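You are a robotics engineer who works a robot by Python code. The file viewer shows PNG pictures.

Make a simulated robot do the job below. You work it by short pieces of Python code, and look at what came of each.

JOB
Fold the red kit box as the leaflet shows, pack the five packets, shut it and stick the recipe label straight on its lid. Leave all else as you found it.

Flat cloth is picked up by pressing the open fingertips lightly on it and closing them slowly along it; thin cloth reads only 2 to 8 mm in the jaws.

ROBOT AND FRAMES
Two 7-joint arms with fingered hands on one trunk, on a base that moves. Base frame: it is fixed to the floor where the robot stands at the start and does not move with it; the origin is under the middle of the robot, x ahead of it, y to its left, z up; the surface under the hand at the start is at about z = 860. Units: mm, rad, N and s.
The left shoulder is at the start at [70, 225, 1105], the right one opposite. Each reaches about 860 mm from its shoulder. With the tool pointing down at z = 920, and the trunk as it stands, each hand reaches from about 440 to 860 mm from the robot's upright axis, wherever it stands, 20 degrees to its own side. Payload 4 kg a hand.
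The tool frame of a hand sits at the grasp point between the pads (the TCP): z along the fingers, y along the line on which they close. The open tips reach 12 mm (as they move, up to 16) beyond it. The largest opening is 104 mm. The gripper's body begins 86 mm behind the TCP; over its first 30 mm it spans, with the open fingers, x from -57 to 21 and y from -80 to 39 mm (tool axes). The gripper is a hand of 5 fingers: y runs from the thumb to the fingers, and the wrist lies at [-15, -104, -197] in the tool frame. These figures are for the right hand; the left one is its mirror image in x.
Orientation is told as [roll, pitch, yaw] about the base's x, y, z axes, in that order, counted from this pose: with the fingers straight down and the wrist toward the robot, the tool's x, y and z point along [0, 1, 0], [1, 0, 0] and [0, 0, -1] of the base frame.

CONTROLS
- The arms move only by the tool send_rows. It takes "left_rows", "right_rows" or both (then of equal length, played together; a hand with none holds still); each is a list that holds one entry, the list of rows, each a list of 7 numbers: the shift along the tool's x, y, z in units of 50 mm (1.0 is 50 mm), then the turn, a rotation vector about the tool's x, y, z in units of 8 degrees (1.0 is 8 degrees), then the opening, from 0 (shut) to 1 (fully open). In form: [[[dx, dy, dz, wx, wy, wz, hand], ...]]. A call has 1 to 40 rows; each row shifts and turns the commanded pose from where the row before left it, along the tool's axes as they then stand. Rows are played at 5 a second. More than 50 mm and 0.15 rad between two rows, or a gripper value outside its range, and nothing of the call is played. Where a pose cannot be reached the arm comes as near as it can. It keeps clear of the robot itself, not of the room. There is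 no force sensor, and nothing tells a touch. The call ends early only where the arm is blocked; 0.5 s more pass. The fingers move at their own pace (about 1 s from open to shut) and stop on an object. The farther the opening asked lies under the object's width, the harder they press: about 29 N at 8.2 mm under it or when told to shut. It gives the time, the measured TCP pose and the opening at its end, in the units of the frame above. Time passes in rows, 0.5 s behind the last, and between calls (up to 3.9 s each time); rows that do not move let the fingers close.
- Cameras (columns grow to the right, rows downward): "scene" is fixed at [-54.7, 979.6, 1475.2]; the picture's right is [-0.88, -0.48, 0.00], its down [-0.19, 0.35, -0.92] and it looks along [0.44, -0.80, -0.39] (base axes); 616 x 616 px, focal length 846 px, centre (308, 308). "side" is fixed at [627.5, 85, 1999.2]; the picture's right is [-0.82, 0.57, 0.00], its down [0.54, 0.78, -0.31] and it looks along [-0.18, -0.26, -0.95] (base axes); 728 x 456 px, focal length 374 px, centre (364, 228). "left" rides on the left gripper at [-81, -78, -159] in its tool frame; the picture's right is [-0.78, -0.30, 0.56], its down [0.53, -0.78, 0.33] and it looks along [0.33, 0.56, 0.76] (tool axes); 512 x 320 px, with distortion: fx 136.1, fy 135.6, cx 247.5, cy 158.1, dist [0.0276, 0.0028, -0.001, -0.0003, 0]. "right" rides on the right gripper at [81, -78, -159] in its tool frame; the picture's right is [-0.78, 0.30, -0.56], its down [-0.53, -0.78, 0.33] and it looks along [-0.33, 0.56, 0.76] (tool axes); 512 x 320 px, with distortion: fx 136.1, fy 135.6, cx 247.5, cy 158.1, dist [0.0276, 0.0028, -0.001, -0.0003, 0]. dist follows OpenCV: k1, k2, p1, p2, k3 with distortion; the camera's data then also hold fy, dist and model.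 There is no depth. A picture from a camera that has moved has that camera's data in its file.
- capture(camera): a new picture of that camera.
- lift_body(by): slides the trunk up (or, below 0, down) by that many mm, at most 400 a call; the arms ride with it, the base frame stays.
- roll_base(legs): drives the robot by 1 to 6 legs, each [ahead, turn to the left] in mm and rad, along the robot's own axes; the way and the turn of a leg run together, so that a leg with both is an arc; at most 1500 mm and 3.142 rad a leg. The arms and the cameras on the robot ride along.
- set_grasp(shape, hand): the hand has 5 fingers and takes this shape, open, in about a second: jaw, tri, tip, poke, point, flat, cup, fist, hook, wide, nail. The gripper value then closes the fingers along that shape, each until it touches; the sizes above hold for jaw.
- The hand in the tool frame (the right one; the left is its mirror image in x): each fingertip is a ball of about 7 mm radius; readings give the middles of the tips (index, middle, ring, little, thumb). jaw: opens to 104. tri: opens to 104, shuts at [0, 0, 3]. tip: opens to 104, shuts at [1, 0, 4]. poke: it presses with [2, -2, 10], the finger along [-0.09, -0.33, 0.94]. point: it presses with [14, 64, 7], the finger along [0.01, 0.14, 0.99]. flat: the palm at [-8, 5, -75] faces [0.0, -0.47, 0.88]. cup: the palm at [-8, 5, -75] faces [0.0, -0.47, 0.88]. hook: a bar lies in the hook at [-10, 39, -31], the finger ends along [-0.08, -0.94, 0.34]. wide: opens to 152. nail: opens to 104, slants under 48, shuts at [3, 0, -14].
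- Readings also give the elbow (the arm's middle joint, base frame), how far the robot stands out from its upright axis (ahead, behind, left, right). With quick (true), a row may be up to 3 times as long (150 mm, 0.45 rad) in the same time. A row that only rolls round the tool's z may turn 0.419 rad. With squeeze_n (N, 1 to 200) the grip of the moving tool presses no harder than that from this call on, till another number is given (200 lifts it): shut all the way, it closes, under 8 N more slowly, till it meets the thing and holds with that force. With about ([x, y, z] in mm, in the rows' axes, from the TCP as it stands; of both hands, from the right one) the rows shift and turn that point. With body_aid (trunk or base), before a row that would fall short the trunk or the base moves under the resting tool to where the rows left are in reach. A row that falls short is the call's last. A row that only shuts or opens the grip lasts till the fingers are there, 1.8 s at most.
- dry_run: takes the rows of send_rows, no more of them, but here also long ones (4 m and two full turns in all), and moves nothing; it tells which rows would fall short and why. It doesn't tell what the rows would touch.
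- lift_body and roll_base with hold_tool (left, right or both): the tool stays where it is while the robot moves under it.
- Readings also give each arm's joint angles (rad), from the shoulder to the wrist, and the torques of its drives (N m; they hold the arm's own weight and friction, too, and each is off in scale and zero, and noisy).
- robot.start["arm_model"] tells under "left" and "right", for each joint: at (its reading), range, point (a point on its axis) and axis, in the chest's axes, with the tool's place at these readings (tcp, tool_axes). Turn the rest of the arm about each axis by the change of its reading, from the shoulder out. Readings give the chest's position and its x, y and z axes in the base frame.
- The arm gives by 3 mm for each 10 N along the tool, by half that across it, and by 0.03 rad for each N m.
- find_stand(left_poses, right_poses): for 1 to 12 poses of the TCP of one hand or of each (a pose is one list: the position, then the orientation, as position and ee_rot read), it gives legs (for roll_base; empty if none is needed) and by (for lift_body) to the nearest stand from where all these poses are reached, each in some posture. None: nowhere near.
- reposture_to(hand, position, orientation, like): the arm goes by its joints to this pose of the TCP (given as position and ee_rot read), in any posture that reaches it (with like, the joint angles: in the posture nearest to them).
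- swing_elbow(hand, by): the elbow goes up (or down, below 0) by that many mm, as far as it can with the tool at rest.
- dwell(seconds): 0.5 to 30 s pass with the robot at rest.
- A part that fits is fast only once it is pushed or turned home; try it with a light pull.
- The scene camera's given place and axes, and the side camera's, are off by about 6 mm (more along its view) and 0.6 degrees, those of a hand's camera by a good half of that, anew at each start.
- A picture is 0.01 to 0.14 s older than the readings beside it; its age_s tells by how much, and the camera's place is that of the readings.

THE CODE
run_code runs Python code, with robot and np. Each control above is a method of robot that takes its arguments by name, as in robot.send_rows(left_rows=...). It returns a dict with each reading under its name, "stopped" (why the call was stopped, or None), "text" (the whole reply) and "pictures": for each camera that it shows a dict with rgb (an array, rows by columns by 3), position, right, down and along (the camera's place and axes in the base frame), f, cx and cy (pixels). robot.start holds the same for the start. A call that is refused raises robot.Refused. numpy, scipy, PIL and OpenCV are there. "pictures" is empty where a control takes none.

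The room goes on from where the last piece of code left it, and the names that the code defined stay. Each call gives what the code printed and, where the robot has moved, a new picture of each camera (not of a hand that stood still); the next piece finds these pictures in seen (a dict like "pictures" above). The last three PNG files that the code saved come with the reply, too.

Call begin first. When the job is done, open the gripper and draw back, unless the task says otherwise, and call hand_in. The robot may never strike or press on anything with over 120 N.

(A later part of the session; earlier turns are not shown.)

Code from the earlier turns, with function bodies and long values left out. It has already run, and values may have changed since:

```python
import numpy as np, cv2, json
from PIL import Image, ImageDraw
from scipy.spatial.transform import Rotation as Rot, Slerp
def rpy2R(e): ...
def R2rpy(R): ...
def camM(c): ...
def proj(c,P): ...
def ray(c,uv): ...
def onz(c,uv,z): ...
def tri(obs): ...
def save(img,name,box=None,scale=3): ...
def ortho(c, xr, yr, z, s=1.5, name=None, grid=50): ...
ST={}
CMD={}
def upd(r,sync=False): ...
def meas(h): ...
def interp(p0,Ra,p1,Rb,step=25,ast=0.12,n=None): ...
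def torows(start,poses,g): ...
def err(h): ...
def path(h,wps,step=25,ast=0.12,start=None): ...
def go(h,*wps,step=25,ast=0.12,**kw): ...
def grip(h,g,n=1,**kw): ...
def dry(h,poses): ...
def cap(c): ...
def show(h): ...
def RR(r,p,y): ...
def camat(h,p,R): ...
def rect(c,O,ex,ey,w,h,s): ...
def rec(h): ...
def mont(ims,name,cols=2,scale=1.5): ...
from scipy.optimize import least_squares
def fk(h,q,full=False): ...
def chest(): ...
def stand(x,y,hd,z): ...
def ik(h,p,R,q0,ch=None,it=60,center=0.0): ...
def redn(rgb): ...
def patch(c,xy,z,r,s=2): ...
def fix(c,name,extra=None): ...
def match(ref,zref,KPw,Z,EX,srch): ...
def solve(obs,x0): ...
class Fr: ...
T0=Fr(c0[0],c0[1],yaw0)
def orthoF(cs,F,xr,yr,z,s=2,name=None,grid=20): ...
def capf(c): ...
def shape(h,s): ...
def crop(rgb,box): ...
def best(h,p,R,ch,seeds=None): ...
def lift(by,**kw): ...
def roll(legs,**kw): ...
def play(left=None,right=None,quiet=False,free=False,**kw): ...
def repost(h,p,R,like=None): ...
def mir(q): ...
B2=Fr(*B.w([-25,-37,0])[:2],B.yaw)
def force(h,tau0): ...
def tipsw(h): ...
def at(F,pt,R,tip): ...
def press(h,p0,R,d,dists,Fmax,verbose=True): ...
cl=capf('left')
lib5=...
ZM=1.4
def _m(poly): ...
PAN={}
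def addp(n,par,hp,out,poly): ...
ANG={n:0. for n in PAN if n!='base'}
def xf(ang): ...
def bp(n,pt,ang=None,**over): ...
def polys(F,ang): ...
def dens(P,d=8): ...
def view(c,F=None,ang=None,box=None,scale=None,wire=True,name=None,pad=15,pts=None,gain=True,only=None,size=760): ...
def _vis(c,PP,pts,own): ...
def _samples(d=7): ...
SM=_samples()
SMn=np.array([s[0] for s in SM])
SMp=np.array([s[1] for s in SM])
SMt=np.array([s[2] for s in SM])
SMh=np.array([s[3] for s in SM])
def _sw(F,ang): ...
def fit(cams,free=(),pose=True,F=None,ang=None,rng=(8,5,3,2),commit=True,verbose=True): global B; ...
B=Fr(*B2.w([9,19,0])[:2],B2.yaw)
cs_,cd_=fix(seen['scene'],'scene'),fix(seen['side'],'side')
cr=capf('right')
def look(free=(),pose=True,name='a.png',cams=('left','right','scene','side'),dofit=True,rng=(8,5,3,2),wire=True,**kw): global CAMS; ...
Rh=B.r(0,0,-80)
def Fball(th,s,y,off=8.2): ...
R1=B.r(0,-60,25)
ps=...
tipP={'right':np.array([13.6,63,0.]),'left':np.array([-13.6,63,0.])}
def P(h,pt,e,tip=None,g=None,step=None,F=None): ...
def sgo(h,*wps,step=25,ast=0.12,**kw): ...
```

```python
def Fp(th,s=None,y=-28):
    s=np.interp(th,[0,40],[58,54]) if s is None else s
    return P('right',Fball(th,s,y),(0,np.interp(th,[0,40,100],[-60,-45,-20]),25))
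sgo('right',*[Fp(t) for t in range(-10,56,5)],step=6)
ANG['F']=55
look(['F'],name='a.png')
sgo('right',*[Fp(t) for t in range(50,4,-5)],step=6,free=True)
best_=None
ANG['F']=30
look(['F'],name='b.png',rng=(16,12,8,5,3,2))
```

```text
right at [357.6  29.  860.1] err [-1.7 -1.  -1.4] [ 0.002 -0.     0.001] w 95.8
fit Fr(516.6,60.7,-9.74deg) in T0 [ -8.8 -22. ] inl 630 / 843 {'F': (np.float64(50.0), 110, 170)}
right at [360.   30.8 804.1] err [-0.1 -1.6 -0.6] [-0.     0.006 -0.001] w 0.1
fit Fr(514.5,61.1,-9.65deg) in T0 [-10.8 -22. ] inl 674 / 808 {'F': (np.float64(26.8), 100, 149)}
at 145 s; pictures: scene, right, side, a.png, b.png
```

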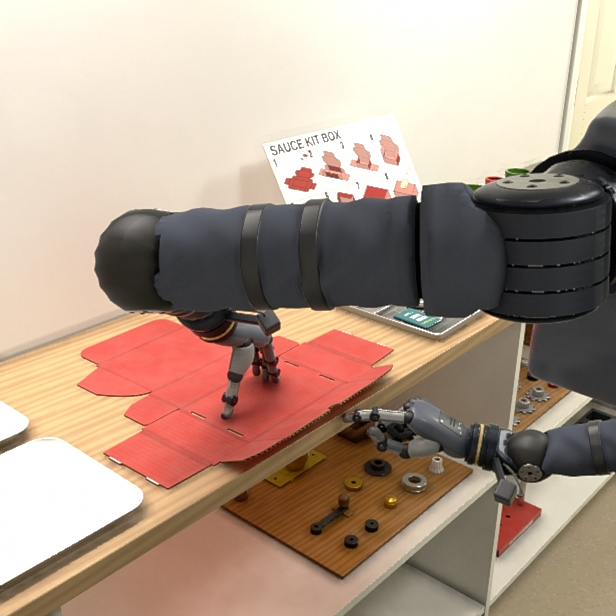

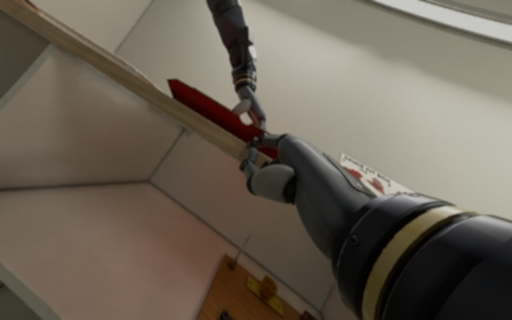

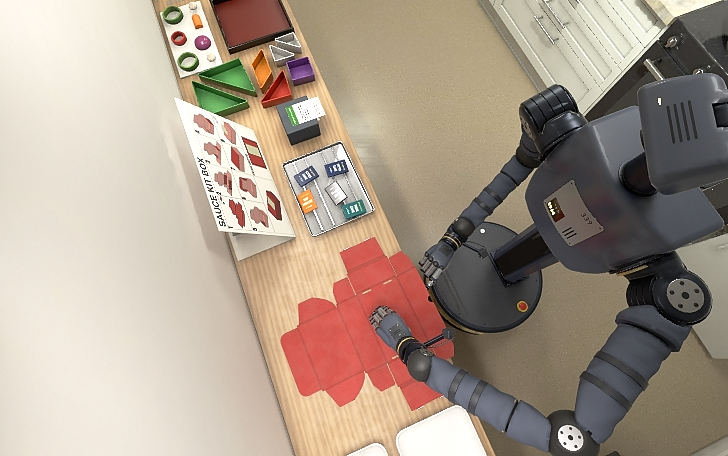

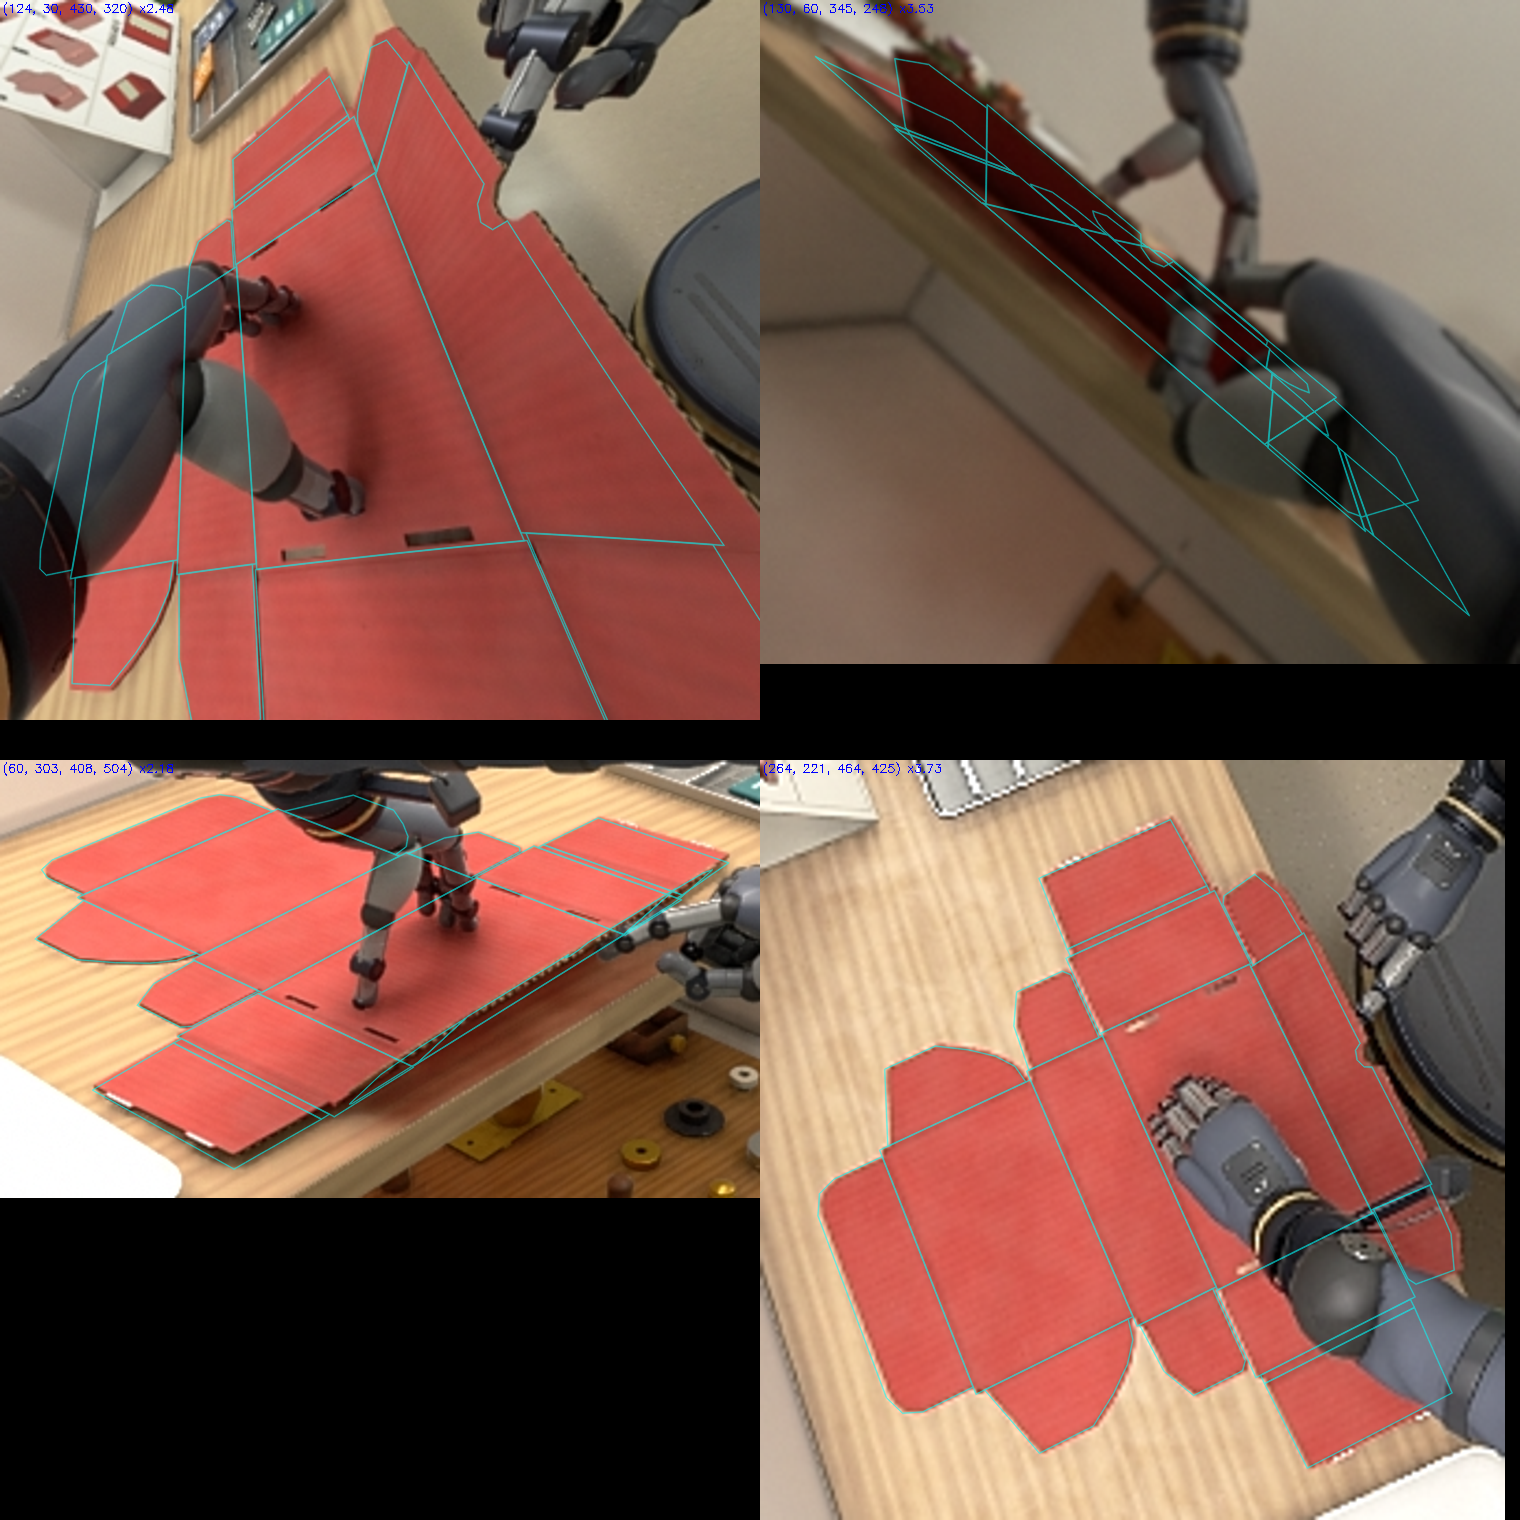

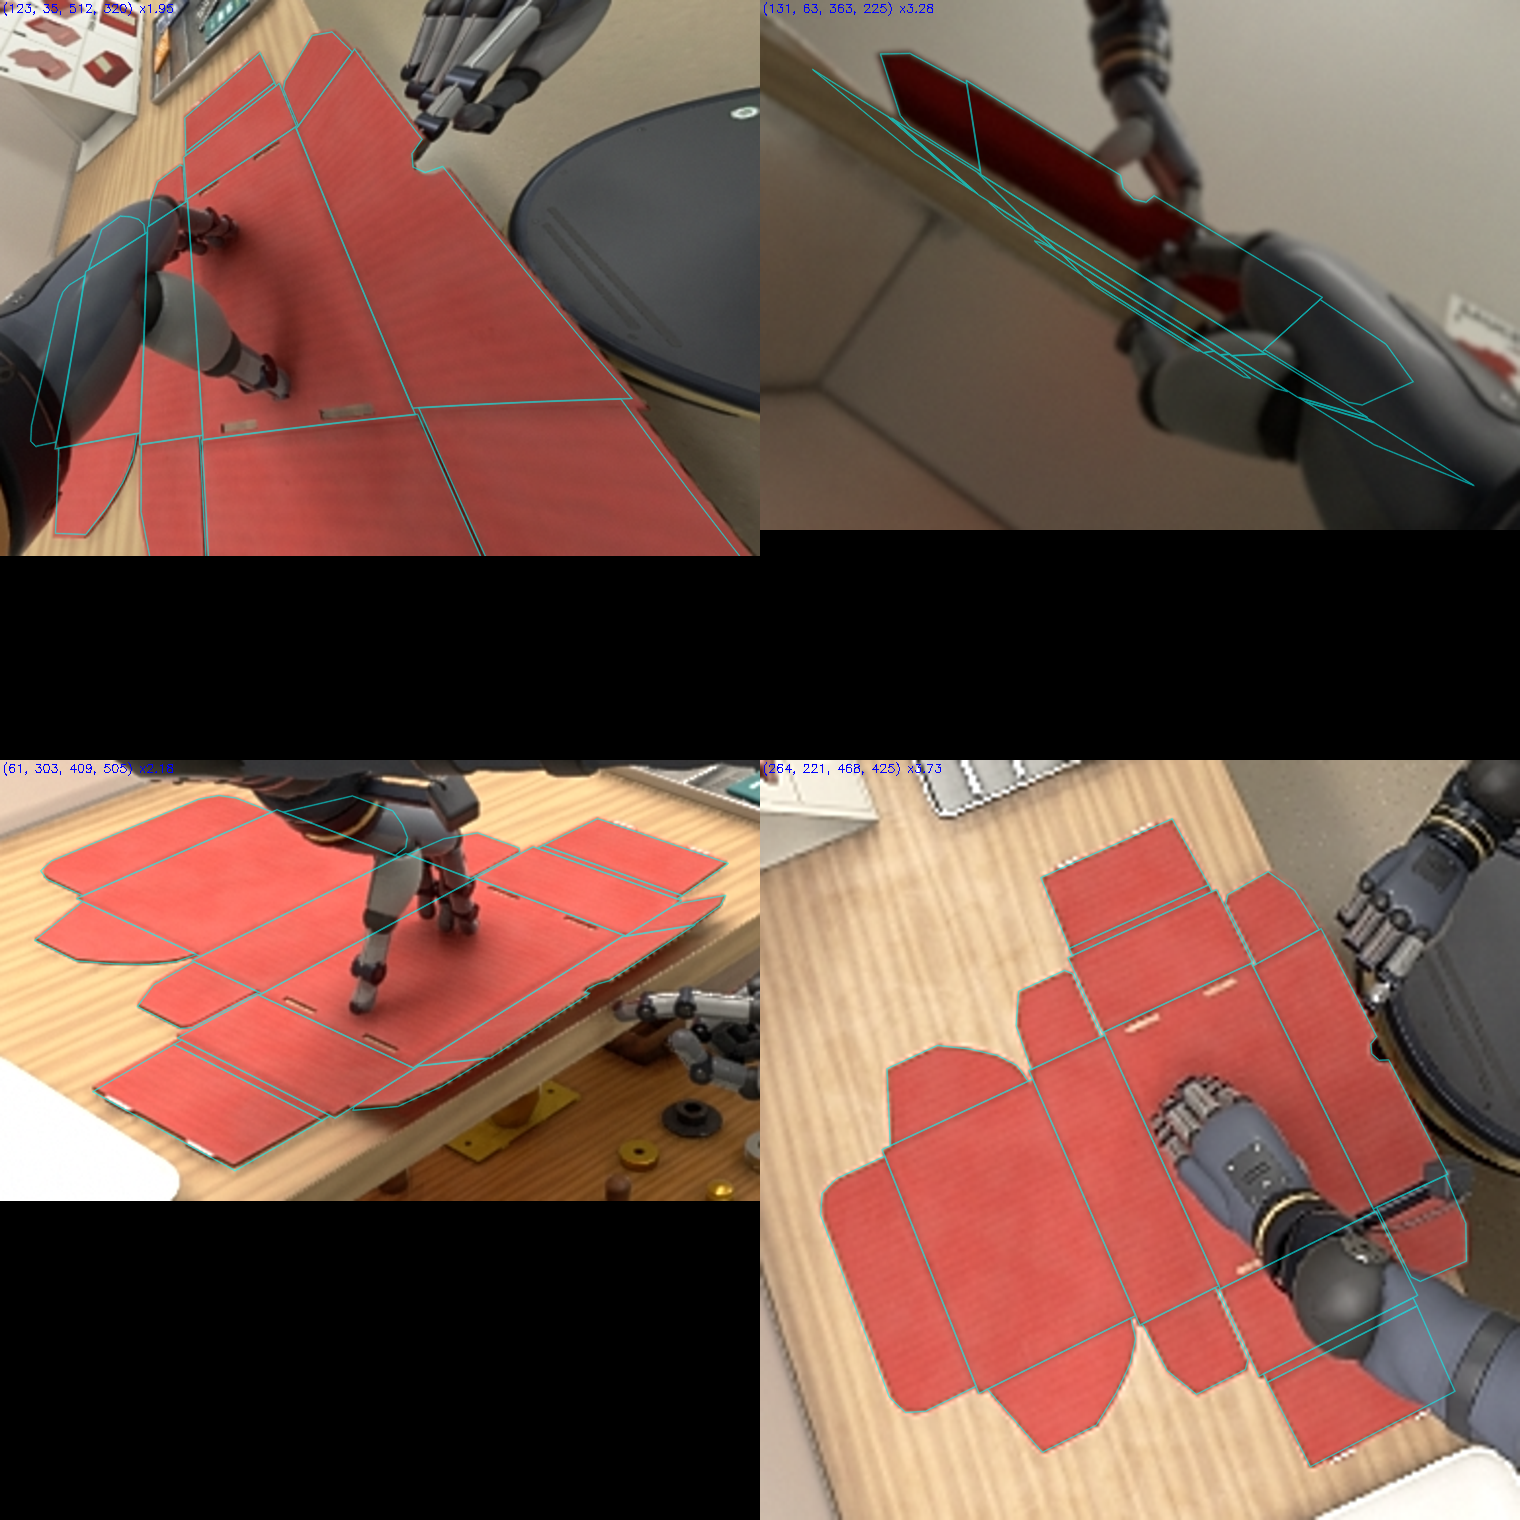

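```python
ANG['F']=25.5
go('left',(CMD['left'][0]+[0,0,20],None),step=6,free=True)
Rh=B.r(0,0,-90)
sgo('left',(B.w([82,20,24]),Rh),step=15,free=True)
sgo('left',(B.w([82,20,8]),Rh),step=4); show('left')
def rotK(p,phi):
    h=np.array([67,0,ZM]); return Rot.from_rotvec([0,np.radians(phi),0]).apply(p-h)+h
def Kp(phi): return P('right',rotK(Fball(28,52,-28),phi),(0,np.interp(phi,[0,40],[-50,-30]),25))
sgo('right',Fp(20),Kp(0),*[Kp(t) for t in range(4,25,4)],step=7)
look(dofit=False,wire=False,pad=50)
```

```text
left at [526.   86.5 888.8] err [ 0.2 -0.6 -0.2] [-0.001 -0.002 -0.002] w 98.8
left at [599.3  66.6 884.7] err [ 0.6 -0.5  0.7] [-0.     0.003 -0.002] w 98.8
left at [599.1  68.  873.1] err [0.4 0.9 5.1] [-0.017  0.002 -0.003] w 98.6
left [599.1, 68.0, 873.1] [0.001, -0.017, -1.742] q [1.323, 0.321, -1.745, 0.855, 2.234, -0.934, -1.302] elbow [412.3, 358.3, 1172.6]
right at [372.3  23.2 914. ] err [-0.7  0.2  1. ] [ 0.004 -0.001  0.003] w 96.0
at 154 s; pictures: scene, right, left, side, a.png
```

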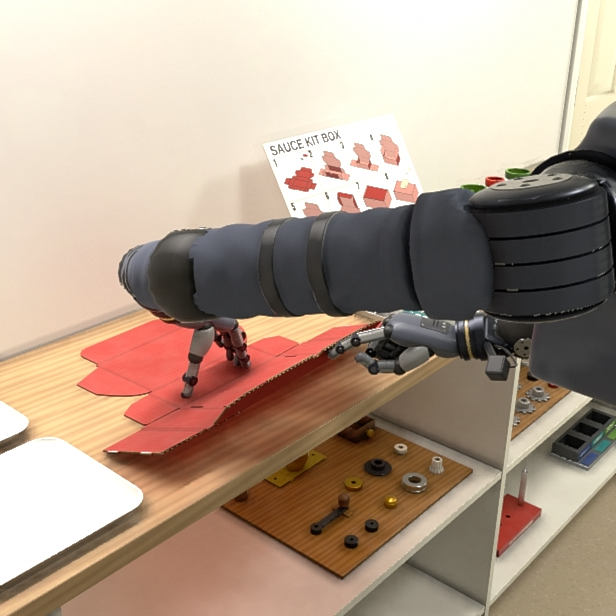

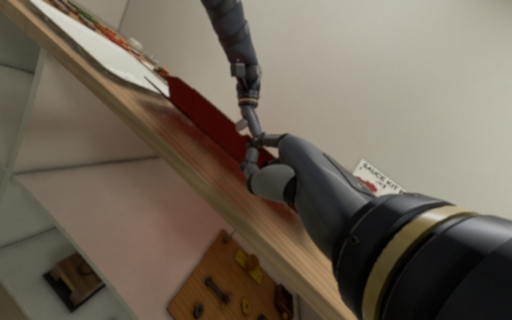

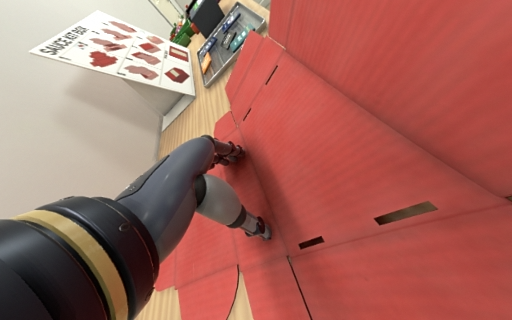

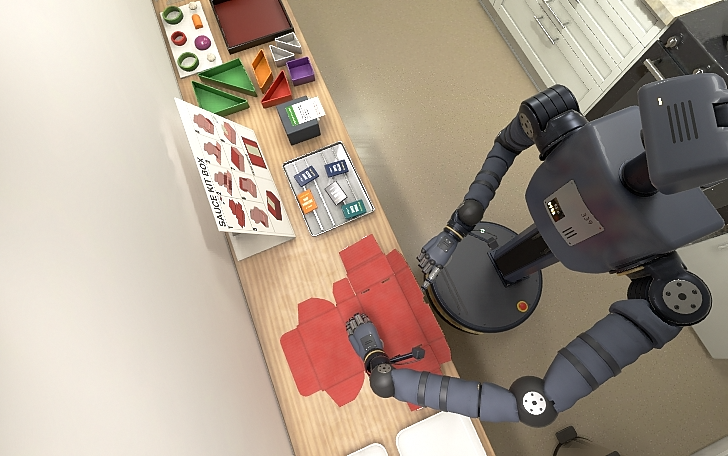

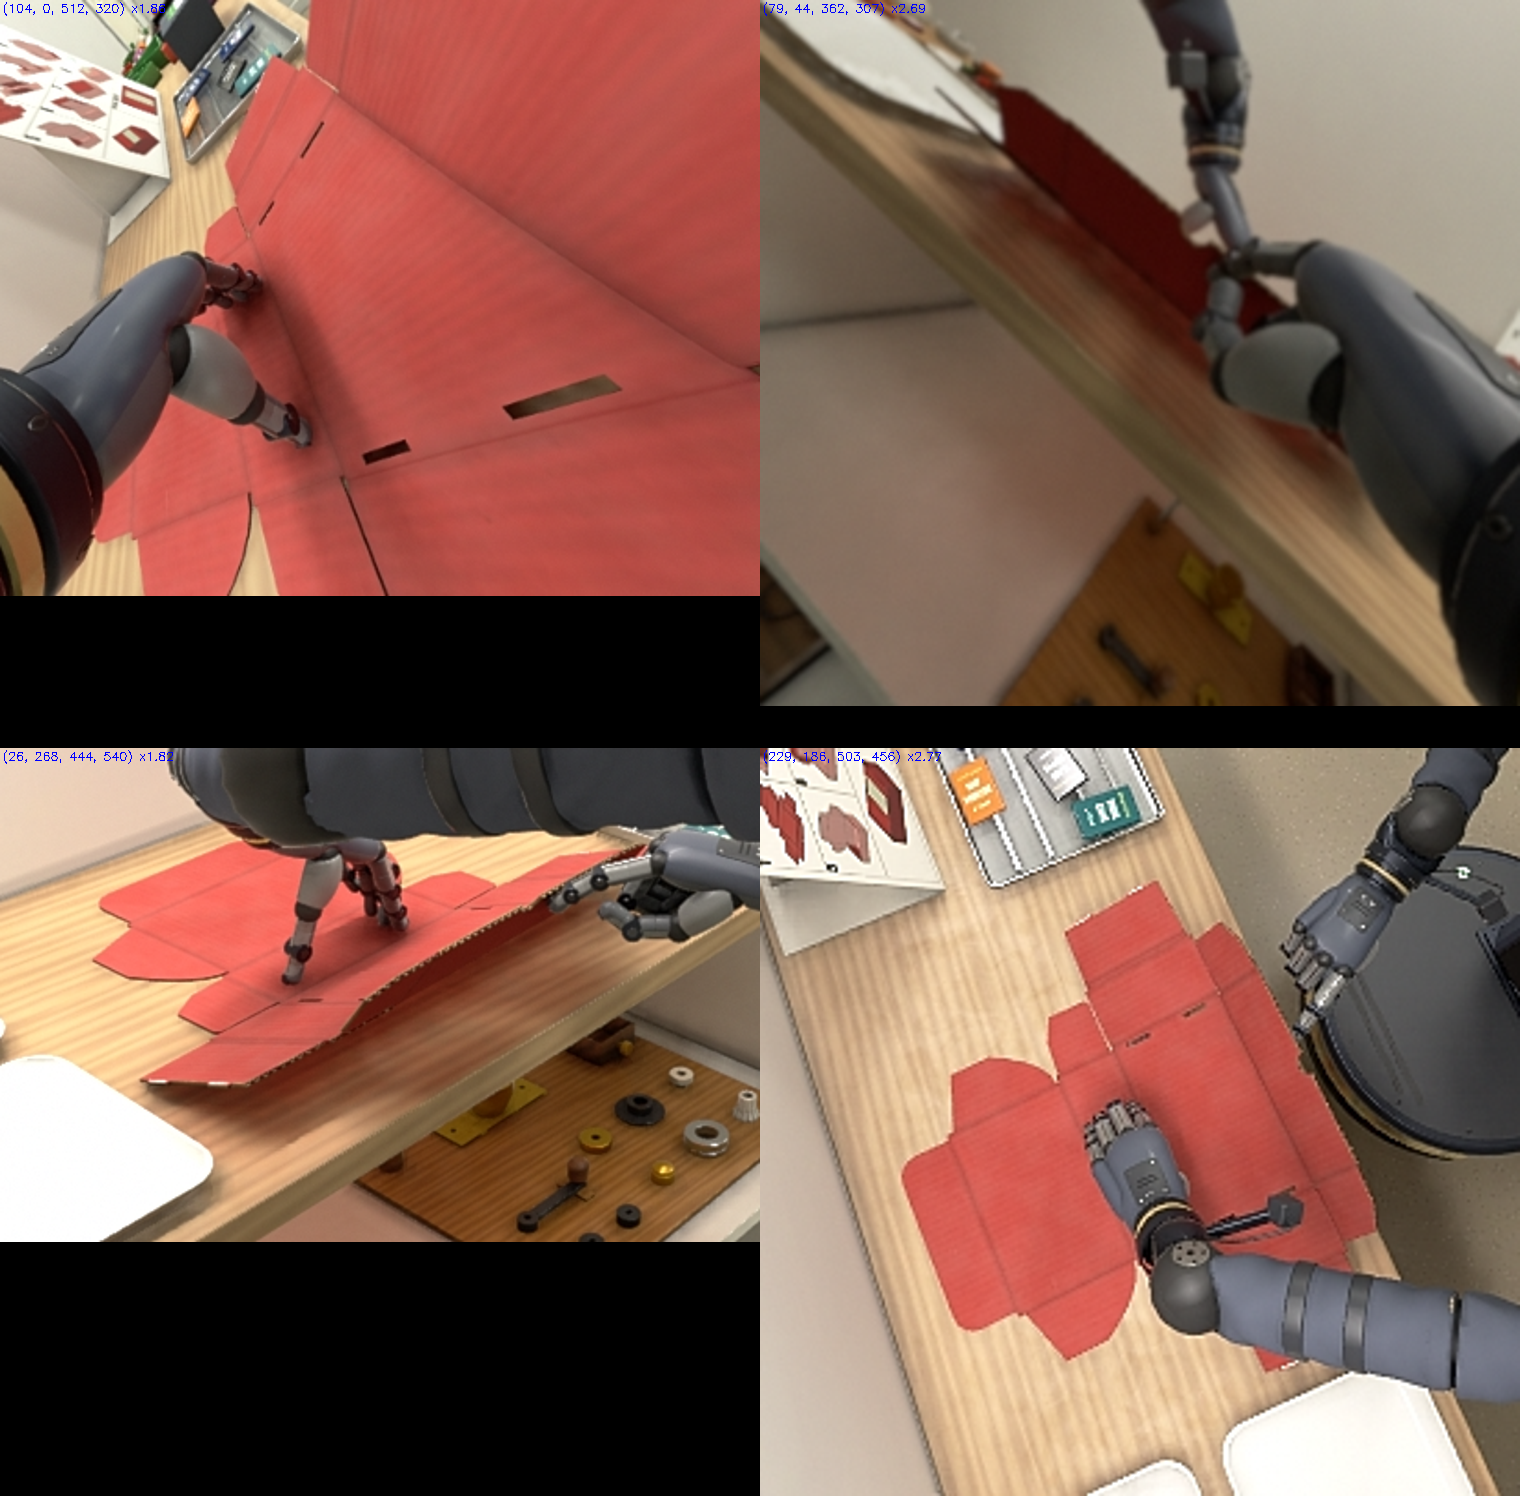

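```python
sgo('right',*[Kp(t) for t in range(28,45,4)],step=7)
c1=capf('scene'); c2=capf('side')
sgo('right',*[Kp(t) for t in range(40,11,-4)],step=8,free=True)
c3=capf('scene'); c4=capf('side')
mont([view(c_,wire=False,pad=50) for c_ in (c1,c2,c3,c4)],'a.png',2,1)
```

```text
right at [408.   15.9 970.7] err [-0.3  1.   0.8] [ 0.001 -0.005  0.002] w 96.0
right at [362.2  27.6 873.3] err [0.1 0.9 0.7] [-0.004  0.002 -0.004] w 96.0
at 161 s; pictures: scene, right, side, a.png
```

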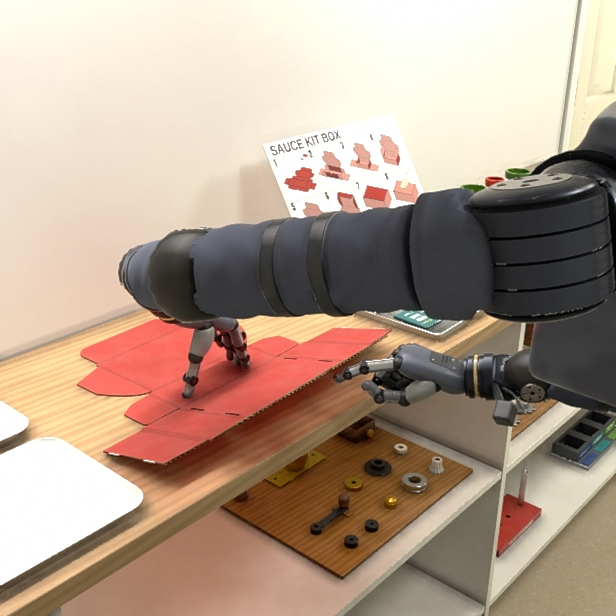

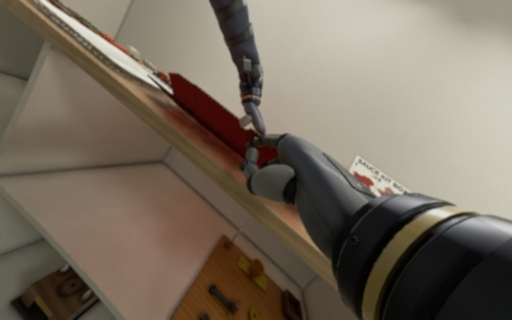

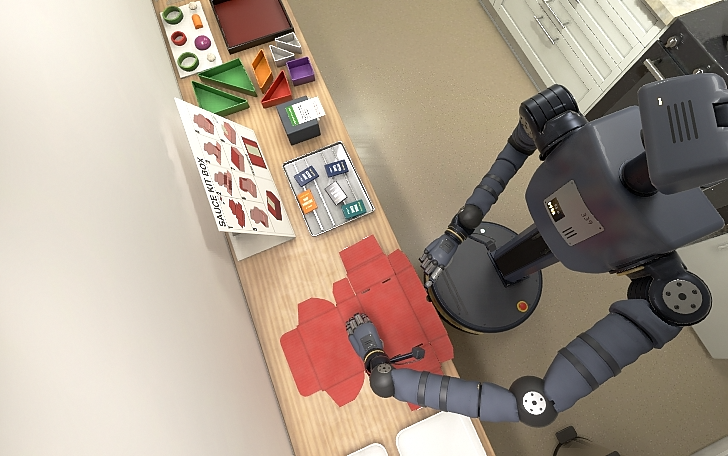

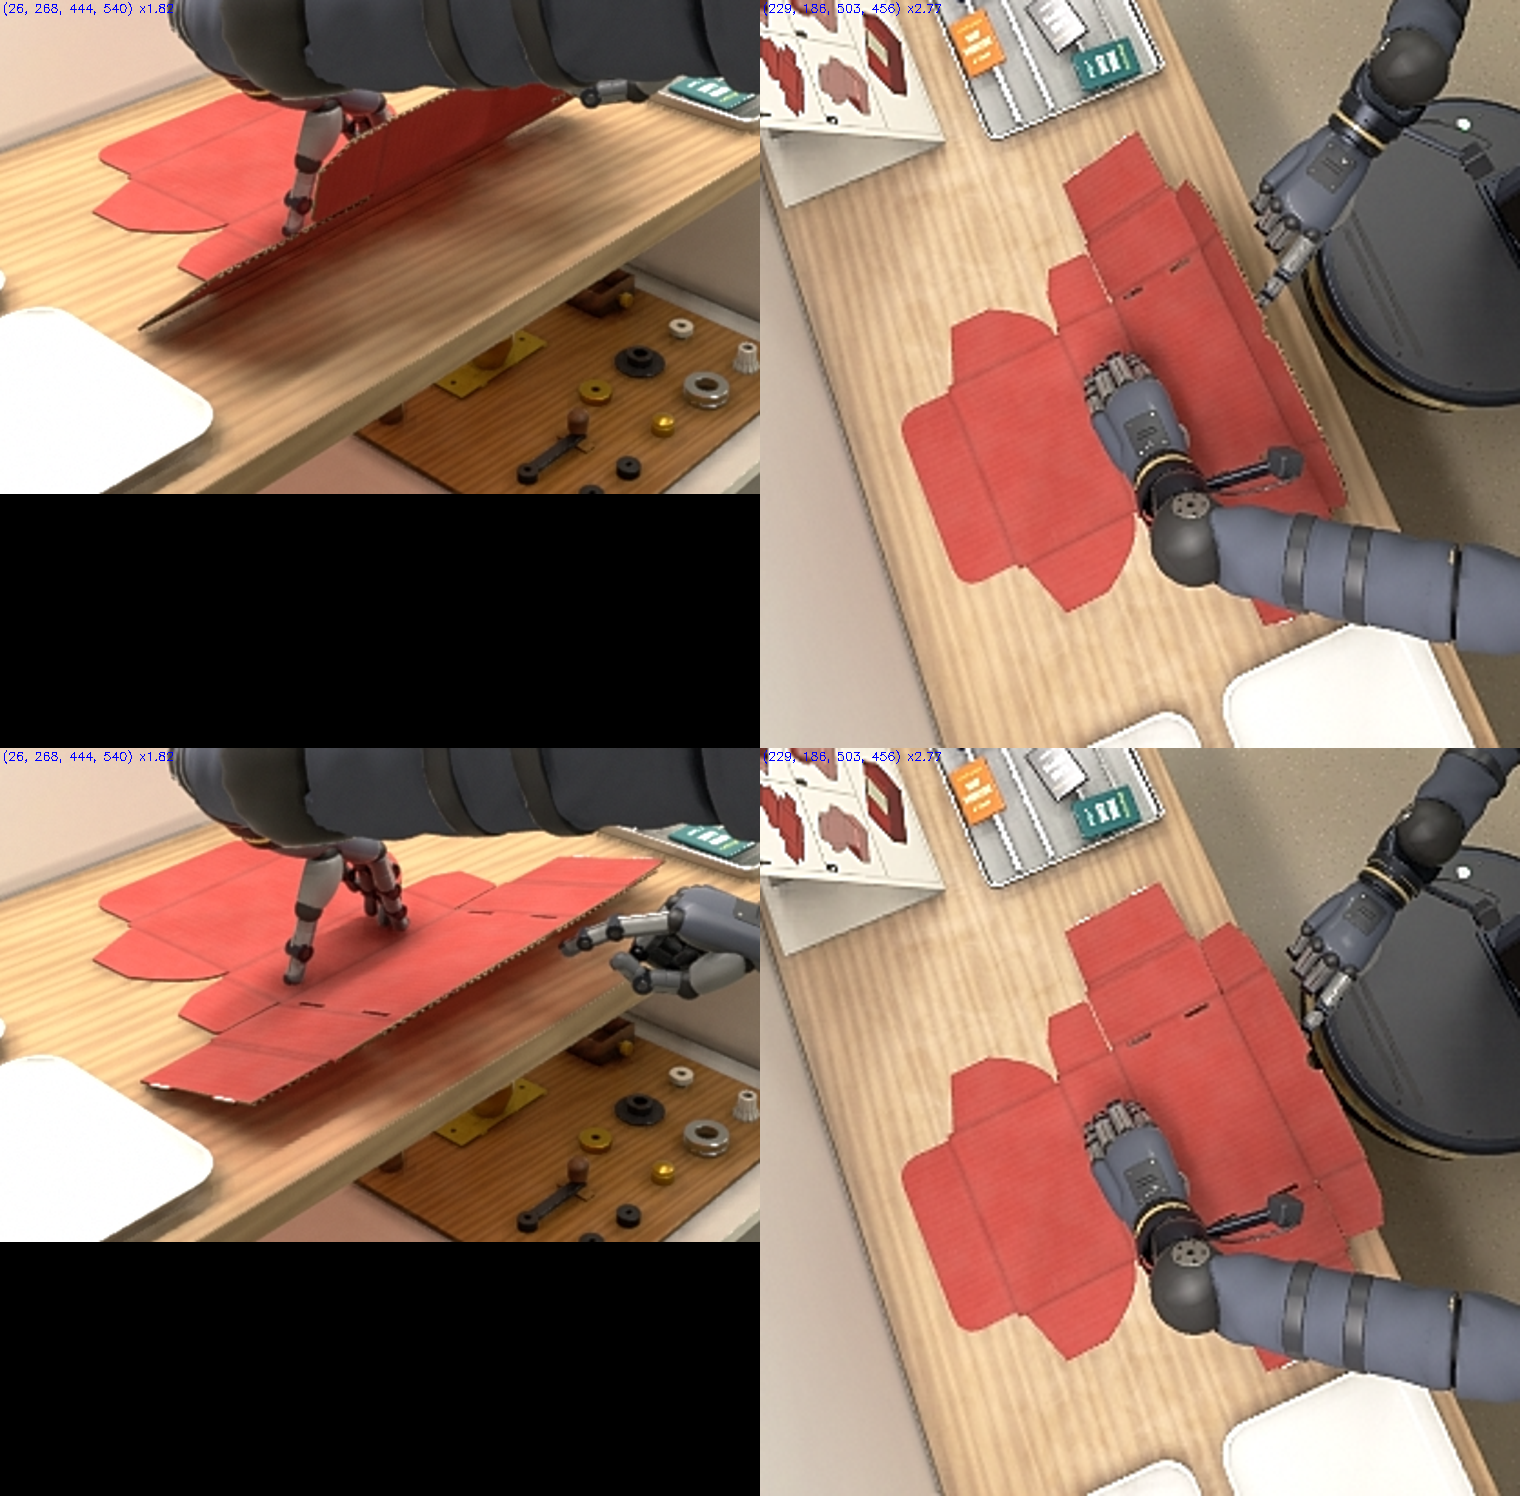

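```python
_xf=xf
def xf(ang):
    ph=ang.get('tilt',0)
    if not ph: return _xf(ang)
    a=dict(ang); a['K']=a['K']+ph; X=_xf(a); Rt=Rot.from_rotvec([0,np.radians(ph),0]).as_matrix(); h=np.array([67,0,ZM])
    return {n:(Rt@R,Rt@(t-h)+h) for n,(R,t) in X.items()}
def _sw(F,ang):
    X=xf(ang); P=np.zeros_like(SMp); T=P.copy()
    for n in PAN:
        m=SMn==n; P[m]=SMp[m]@X[n][0].T+X[n][1]; T[m]=SMt[m]@X[n][0].T
    return F.w(P),T@F.R.T
c5=capf('left'); c6=capf('right')
a=dict(ANG); a['tilt']=41; a['F']=30
F1,a1=fit([c1,c2],['tilt','F'],ang=a,commit=False)
a=dict(ANG); a['tilt']=19; a['F']=25
F2,a2=fit([c3,c4,c5,c6],['tilt','F'],ang=a,commit=False)
mont([view(c1,F1,a1),view(c3,F2,a2),view(c5,F2,a2),view(c6,F2,a2)],'a.png',2,1)
```

```text
fit Fr(516.4,61.3,-9.70deg) in T0 [ -9.  -21.5] inl 454 / 479 {'tilt': (np.float64(41.5), 0, 0), 'F': (np.float64(33.5), 87, 89)}
fit Fr(516.5,60.8,-9.64deg) in T0 [ -8.9 -21.9] inl 670 / 733 {'tilt': (np.float64(15.6), 0, 0), 'F': (np.float64(24.7), 70, 82)}
at 161 s; pictures: a.png
```

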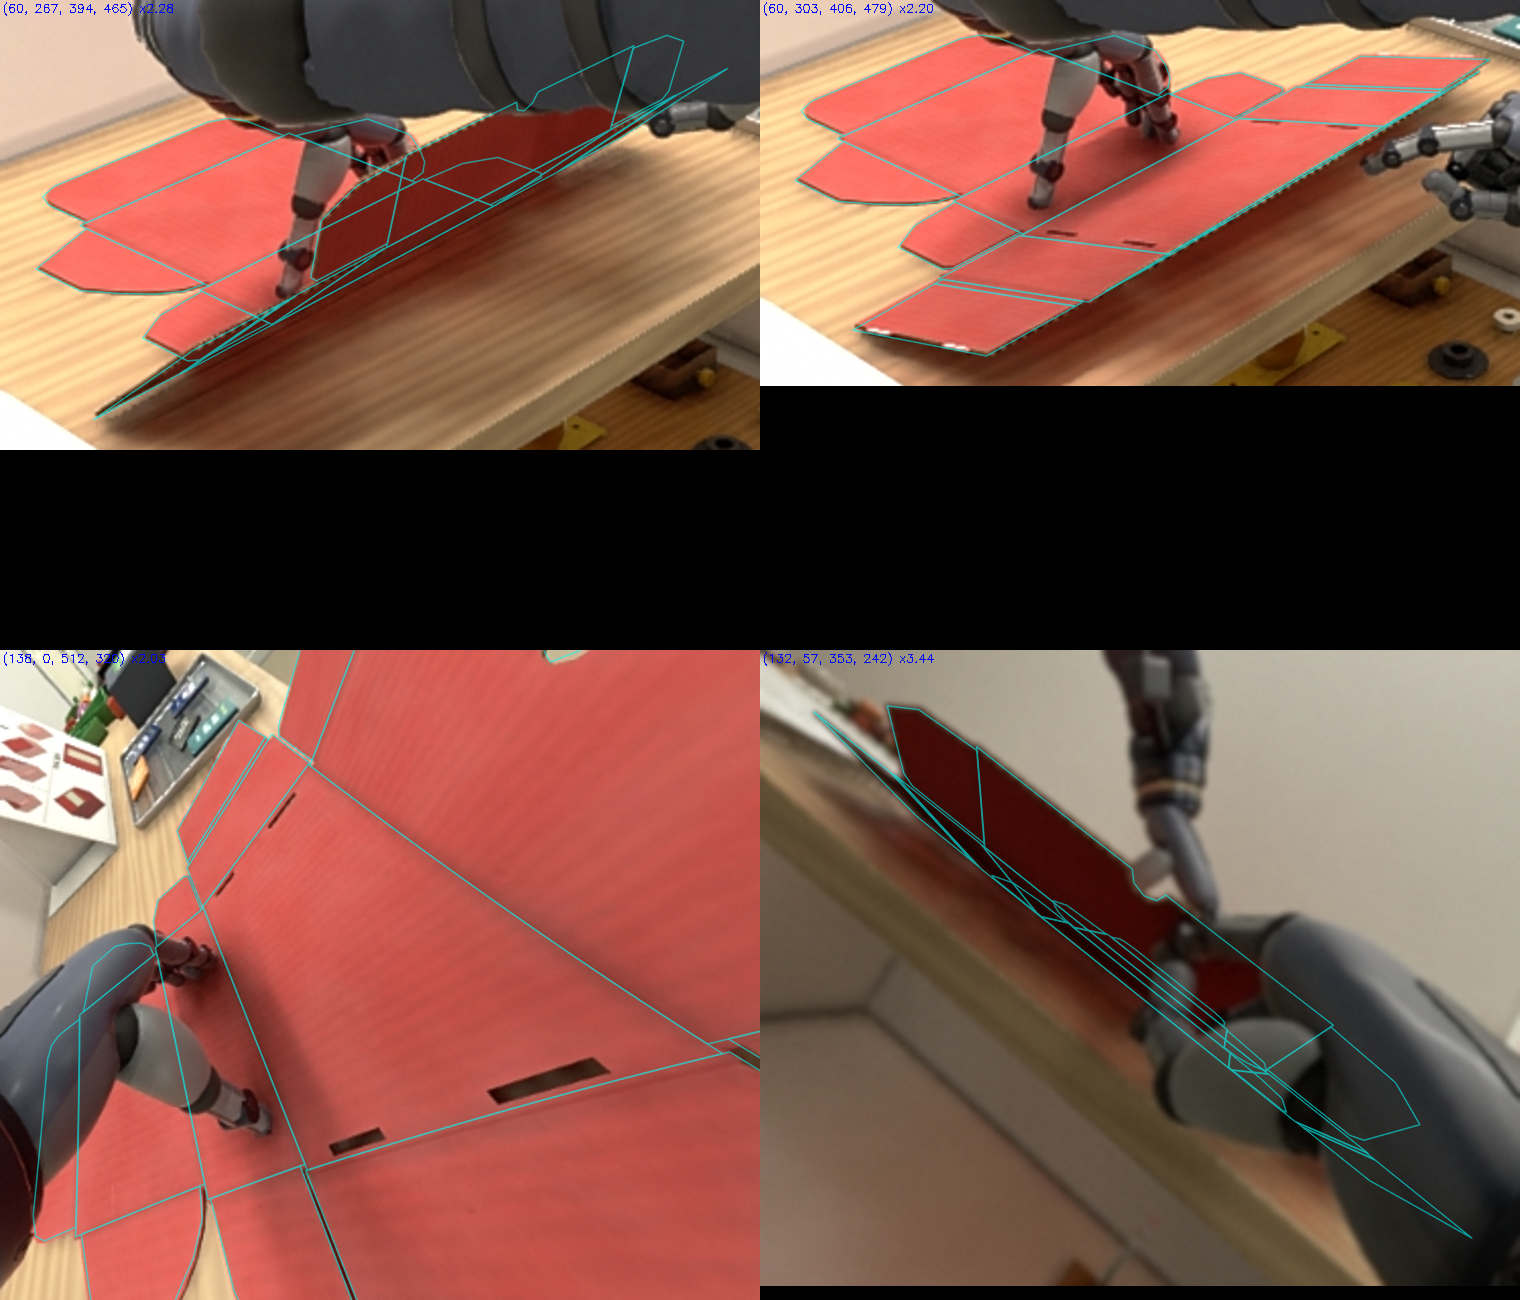

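```python
B=F2; ANG['F']=25; ANG['tilt']=15.6
sgo('right',P('right',[-165,-40,70],(0,-45,25)),P('right',[-150,-120,150],(0,-20,25)),P('right',[-60,-150,190],(0,0,25)),free=True)
sgo('left',(B.w([82,20,40]),None),step=5,free=True)
sgo('left',(B.w([20,150,200]),B.r(0,0,-40)),free=True)
look(['tilt','K','F'],dofit=False)
```

```text
right hand would fall short: row 7, 8, 9, 10, 11, 12, 13, 14 (row 7: joint 4 at its end (1 is at the shoulder); short by 16.0 mm and 0.052 rad; another posture of the arm reaches the last pose; with body_aid the robot looks for a place from which the rows are in reach)
right fingertips at the last pose, as now bent (base frame): [[431.0, -76.0, 1050.0], [370.0, -117.0, 1108.0], [371.0, -133.0, 1112.0], [374.0, -145.0, 1117.0], [399.0, -81.0, 1077.0]]
Traceback (most recent call last):
  File "code28", line 3, in <module>
    sgo('right',P('right',[-165,-40,70],(0,-45,25)),P('right',[-150,-120,150],(0,-20,25)),P('right',[-60,-150,190],(0,0,25)),free=True)
    ~~~^^^^^^^^^^^^^^^^^^^^^^^^^^^^^^^^^^^^^^^^^^^^^^^^^^^^^^^^^^^^^^^^^^^^^^^^^^^^^^^^^^^^^^^^^^^^^^^^^^^^^^^^^^^^^^^^^^^^^^^^^^^^^^^^
  File "code23", line 9, in sgo
    if not t.startswith('every'): print(t); raise RuntimeError('not in reach')
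                                            ^^^^^^^^^^^^^^^^^^^^^^^^^^^^^^^^^^
RuntimeError: not in reach
at 161 s; pictures: scene, side
```

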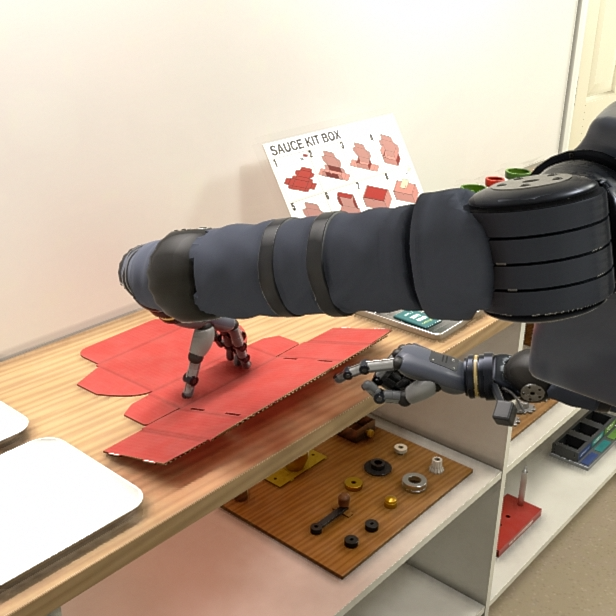

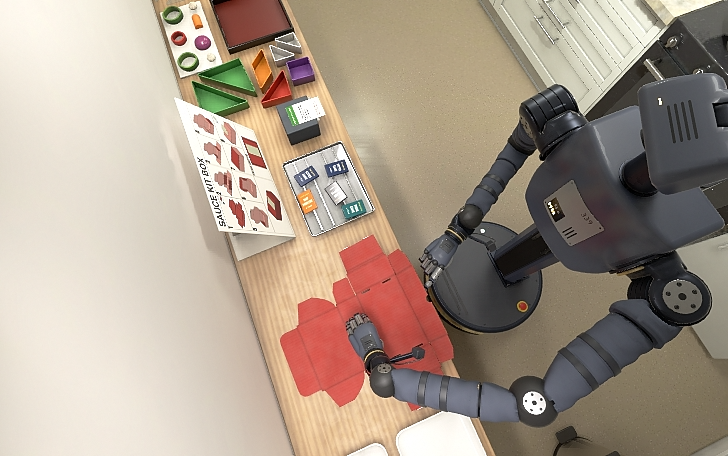

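```python
show('right')
sgo('right',P('right',[-160,-40,70],(0,-50,25)),P('right',[-145,-100,140],(0,-55,25)),P('right',[0,-150,160],(0,-35,25)),P('right',[30,-170,140],(0,0,30)),free=True)
sgo('left',(B.w([82,20,40]),None),step=5,free=True)
sgo('left',(B.w([40,150,160]),B.r(0,0,-40)),free=True)
look(['tilt','K','F'],dofit=False); show('right')
```

```text
right [362.2, 27.6, 873.3] [-0.004, -0.765, 0.267] q [-0.414, 0.239, -0.482, 2.082, -0.26, -0.206, 0.267] elbow [-134.7, -138.7, 950.1]
right at [ 459.9 -145.5 1000.3] err [-3.3  1.   0.3] [-0.001  0.002 -0.001] w 96.0
left at [600.9  67.6 901.9] err [0.3 0.8 1.9] [ 0.001  0.003 -0.001] w 99.5
left at [ 581.1  200.7 1019.4] err [ 0.1 -1.3 -0.6] [-0.004 -0.002 -0.004] w 99.5
right [461.7, -147.2, 1000.1] [-0.002, 0.0, 0.354] q [0.777, 0.778, -0.714, 1.948, 0.962, -1.33, 0.258] elbow [123.4, -354.7, 1085.2]
at 170 s; pictures: scene, right, left, side, a.png
```

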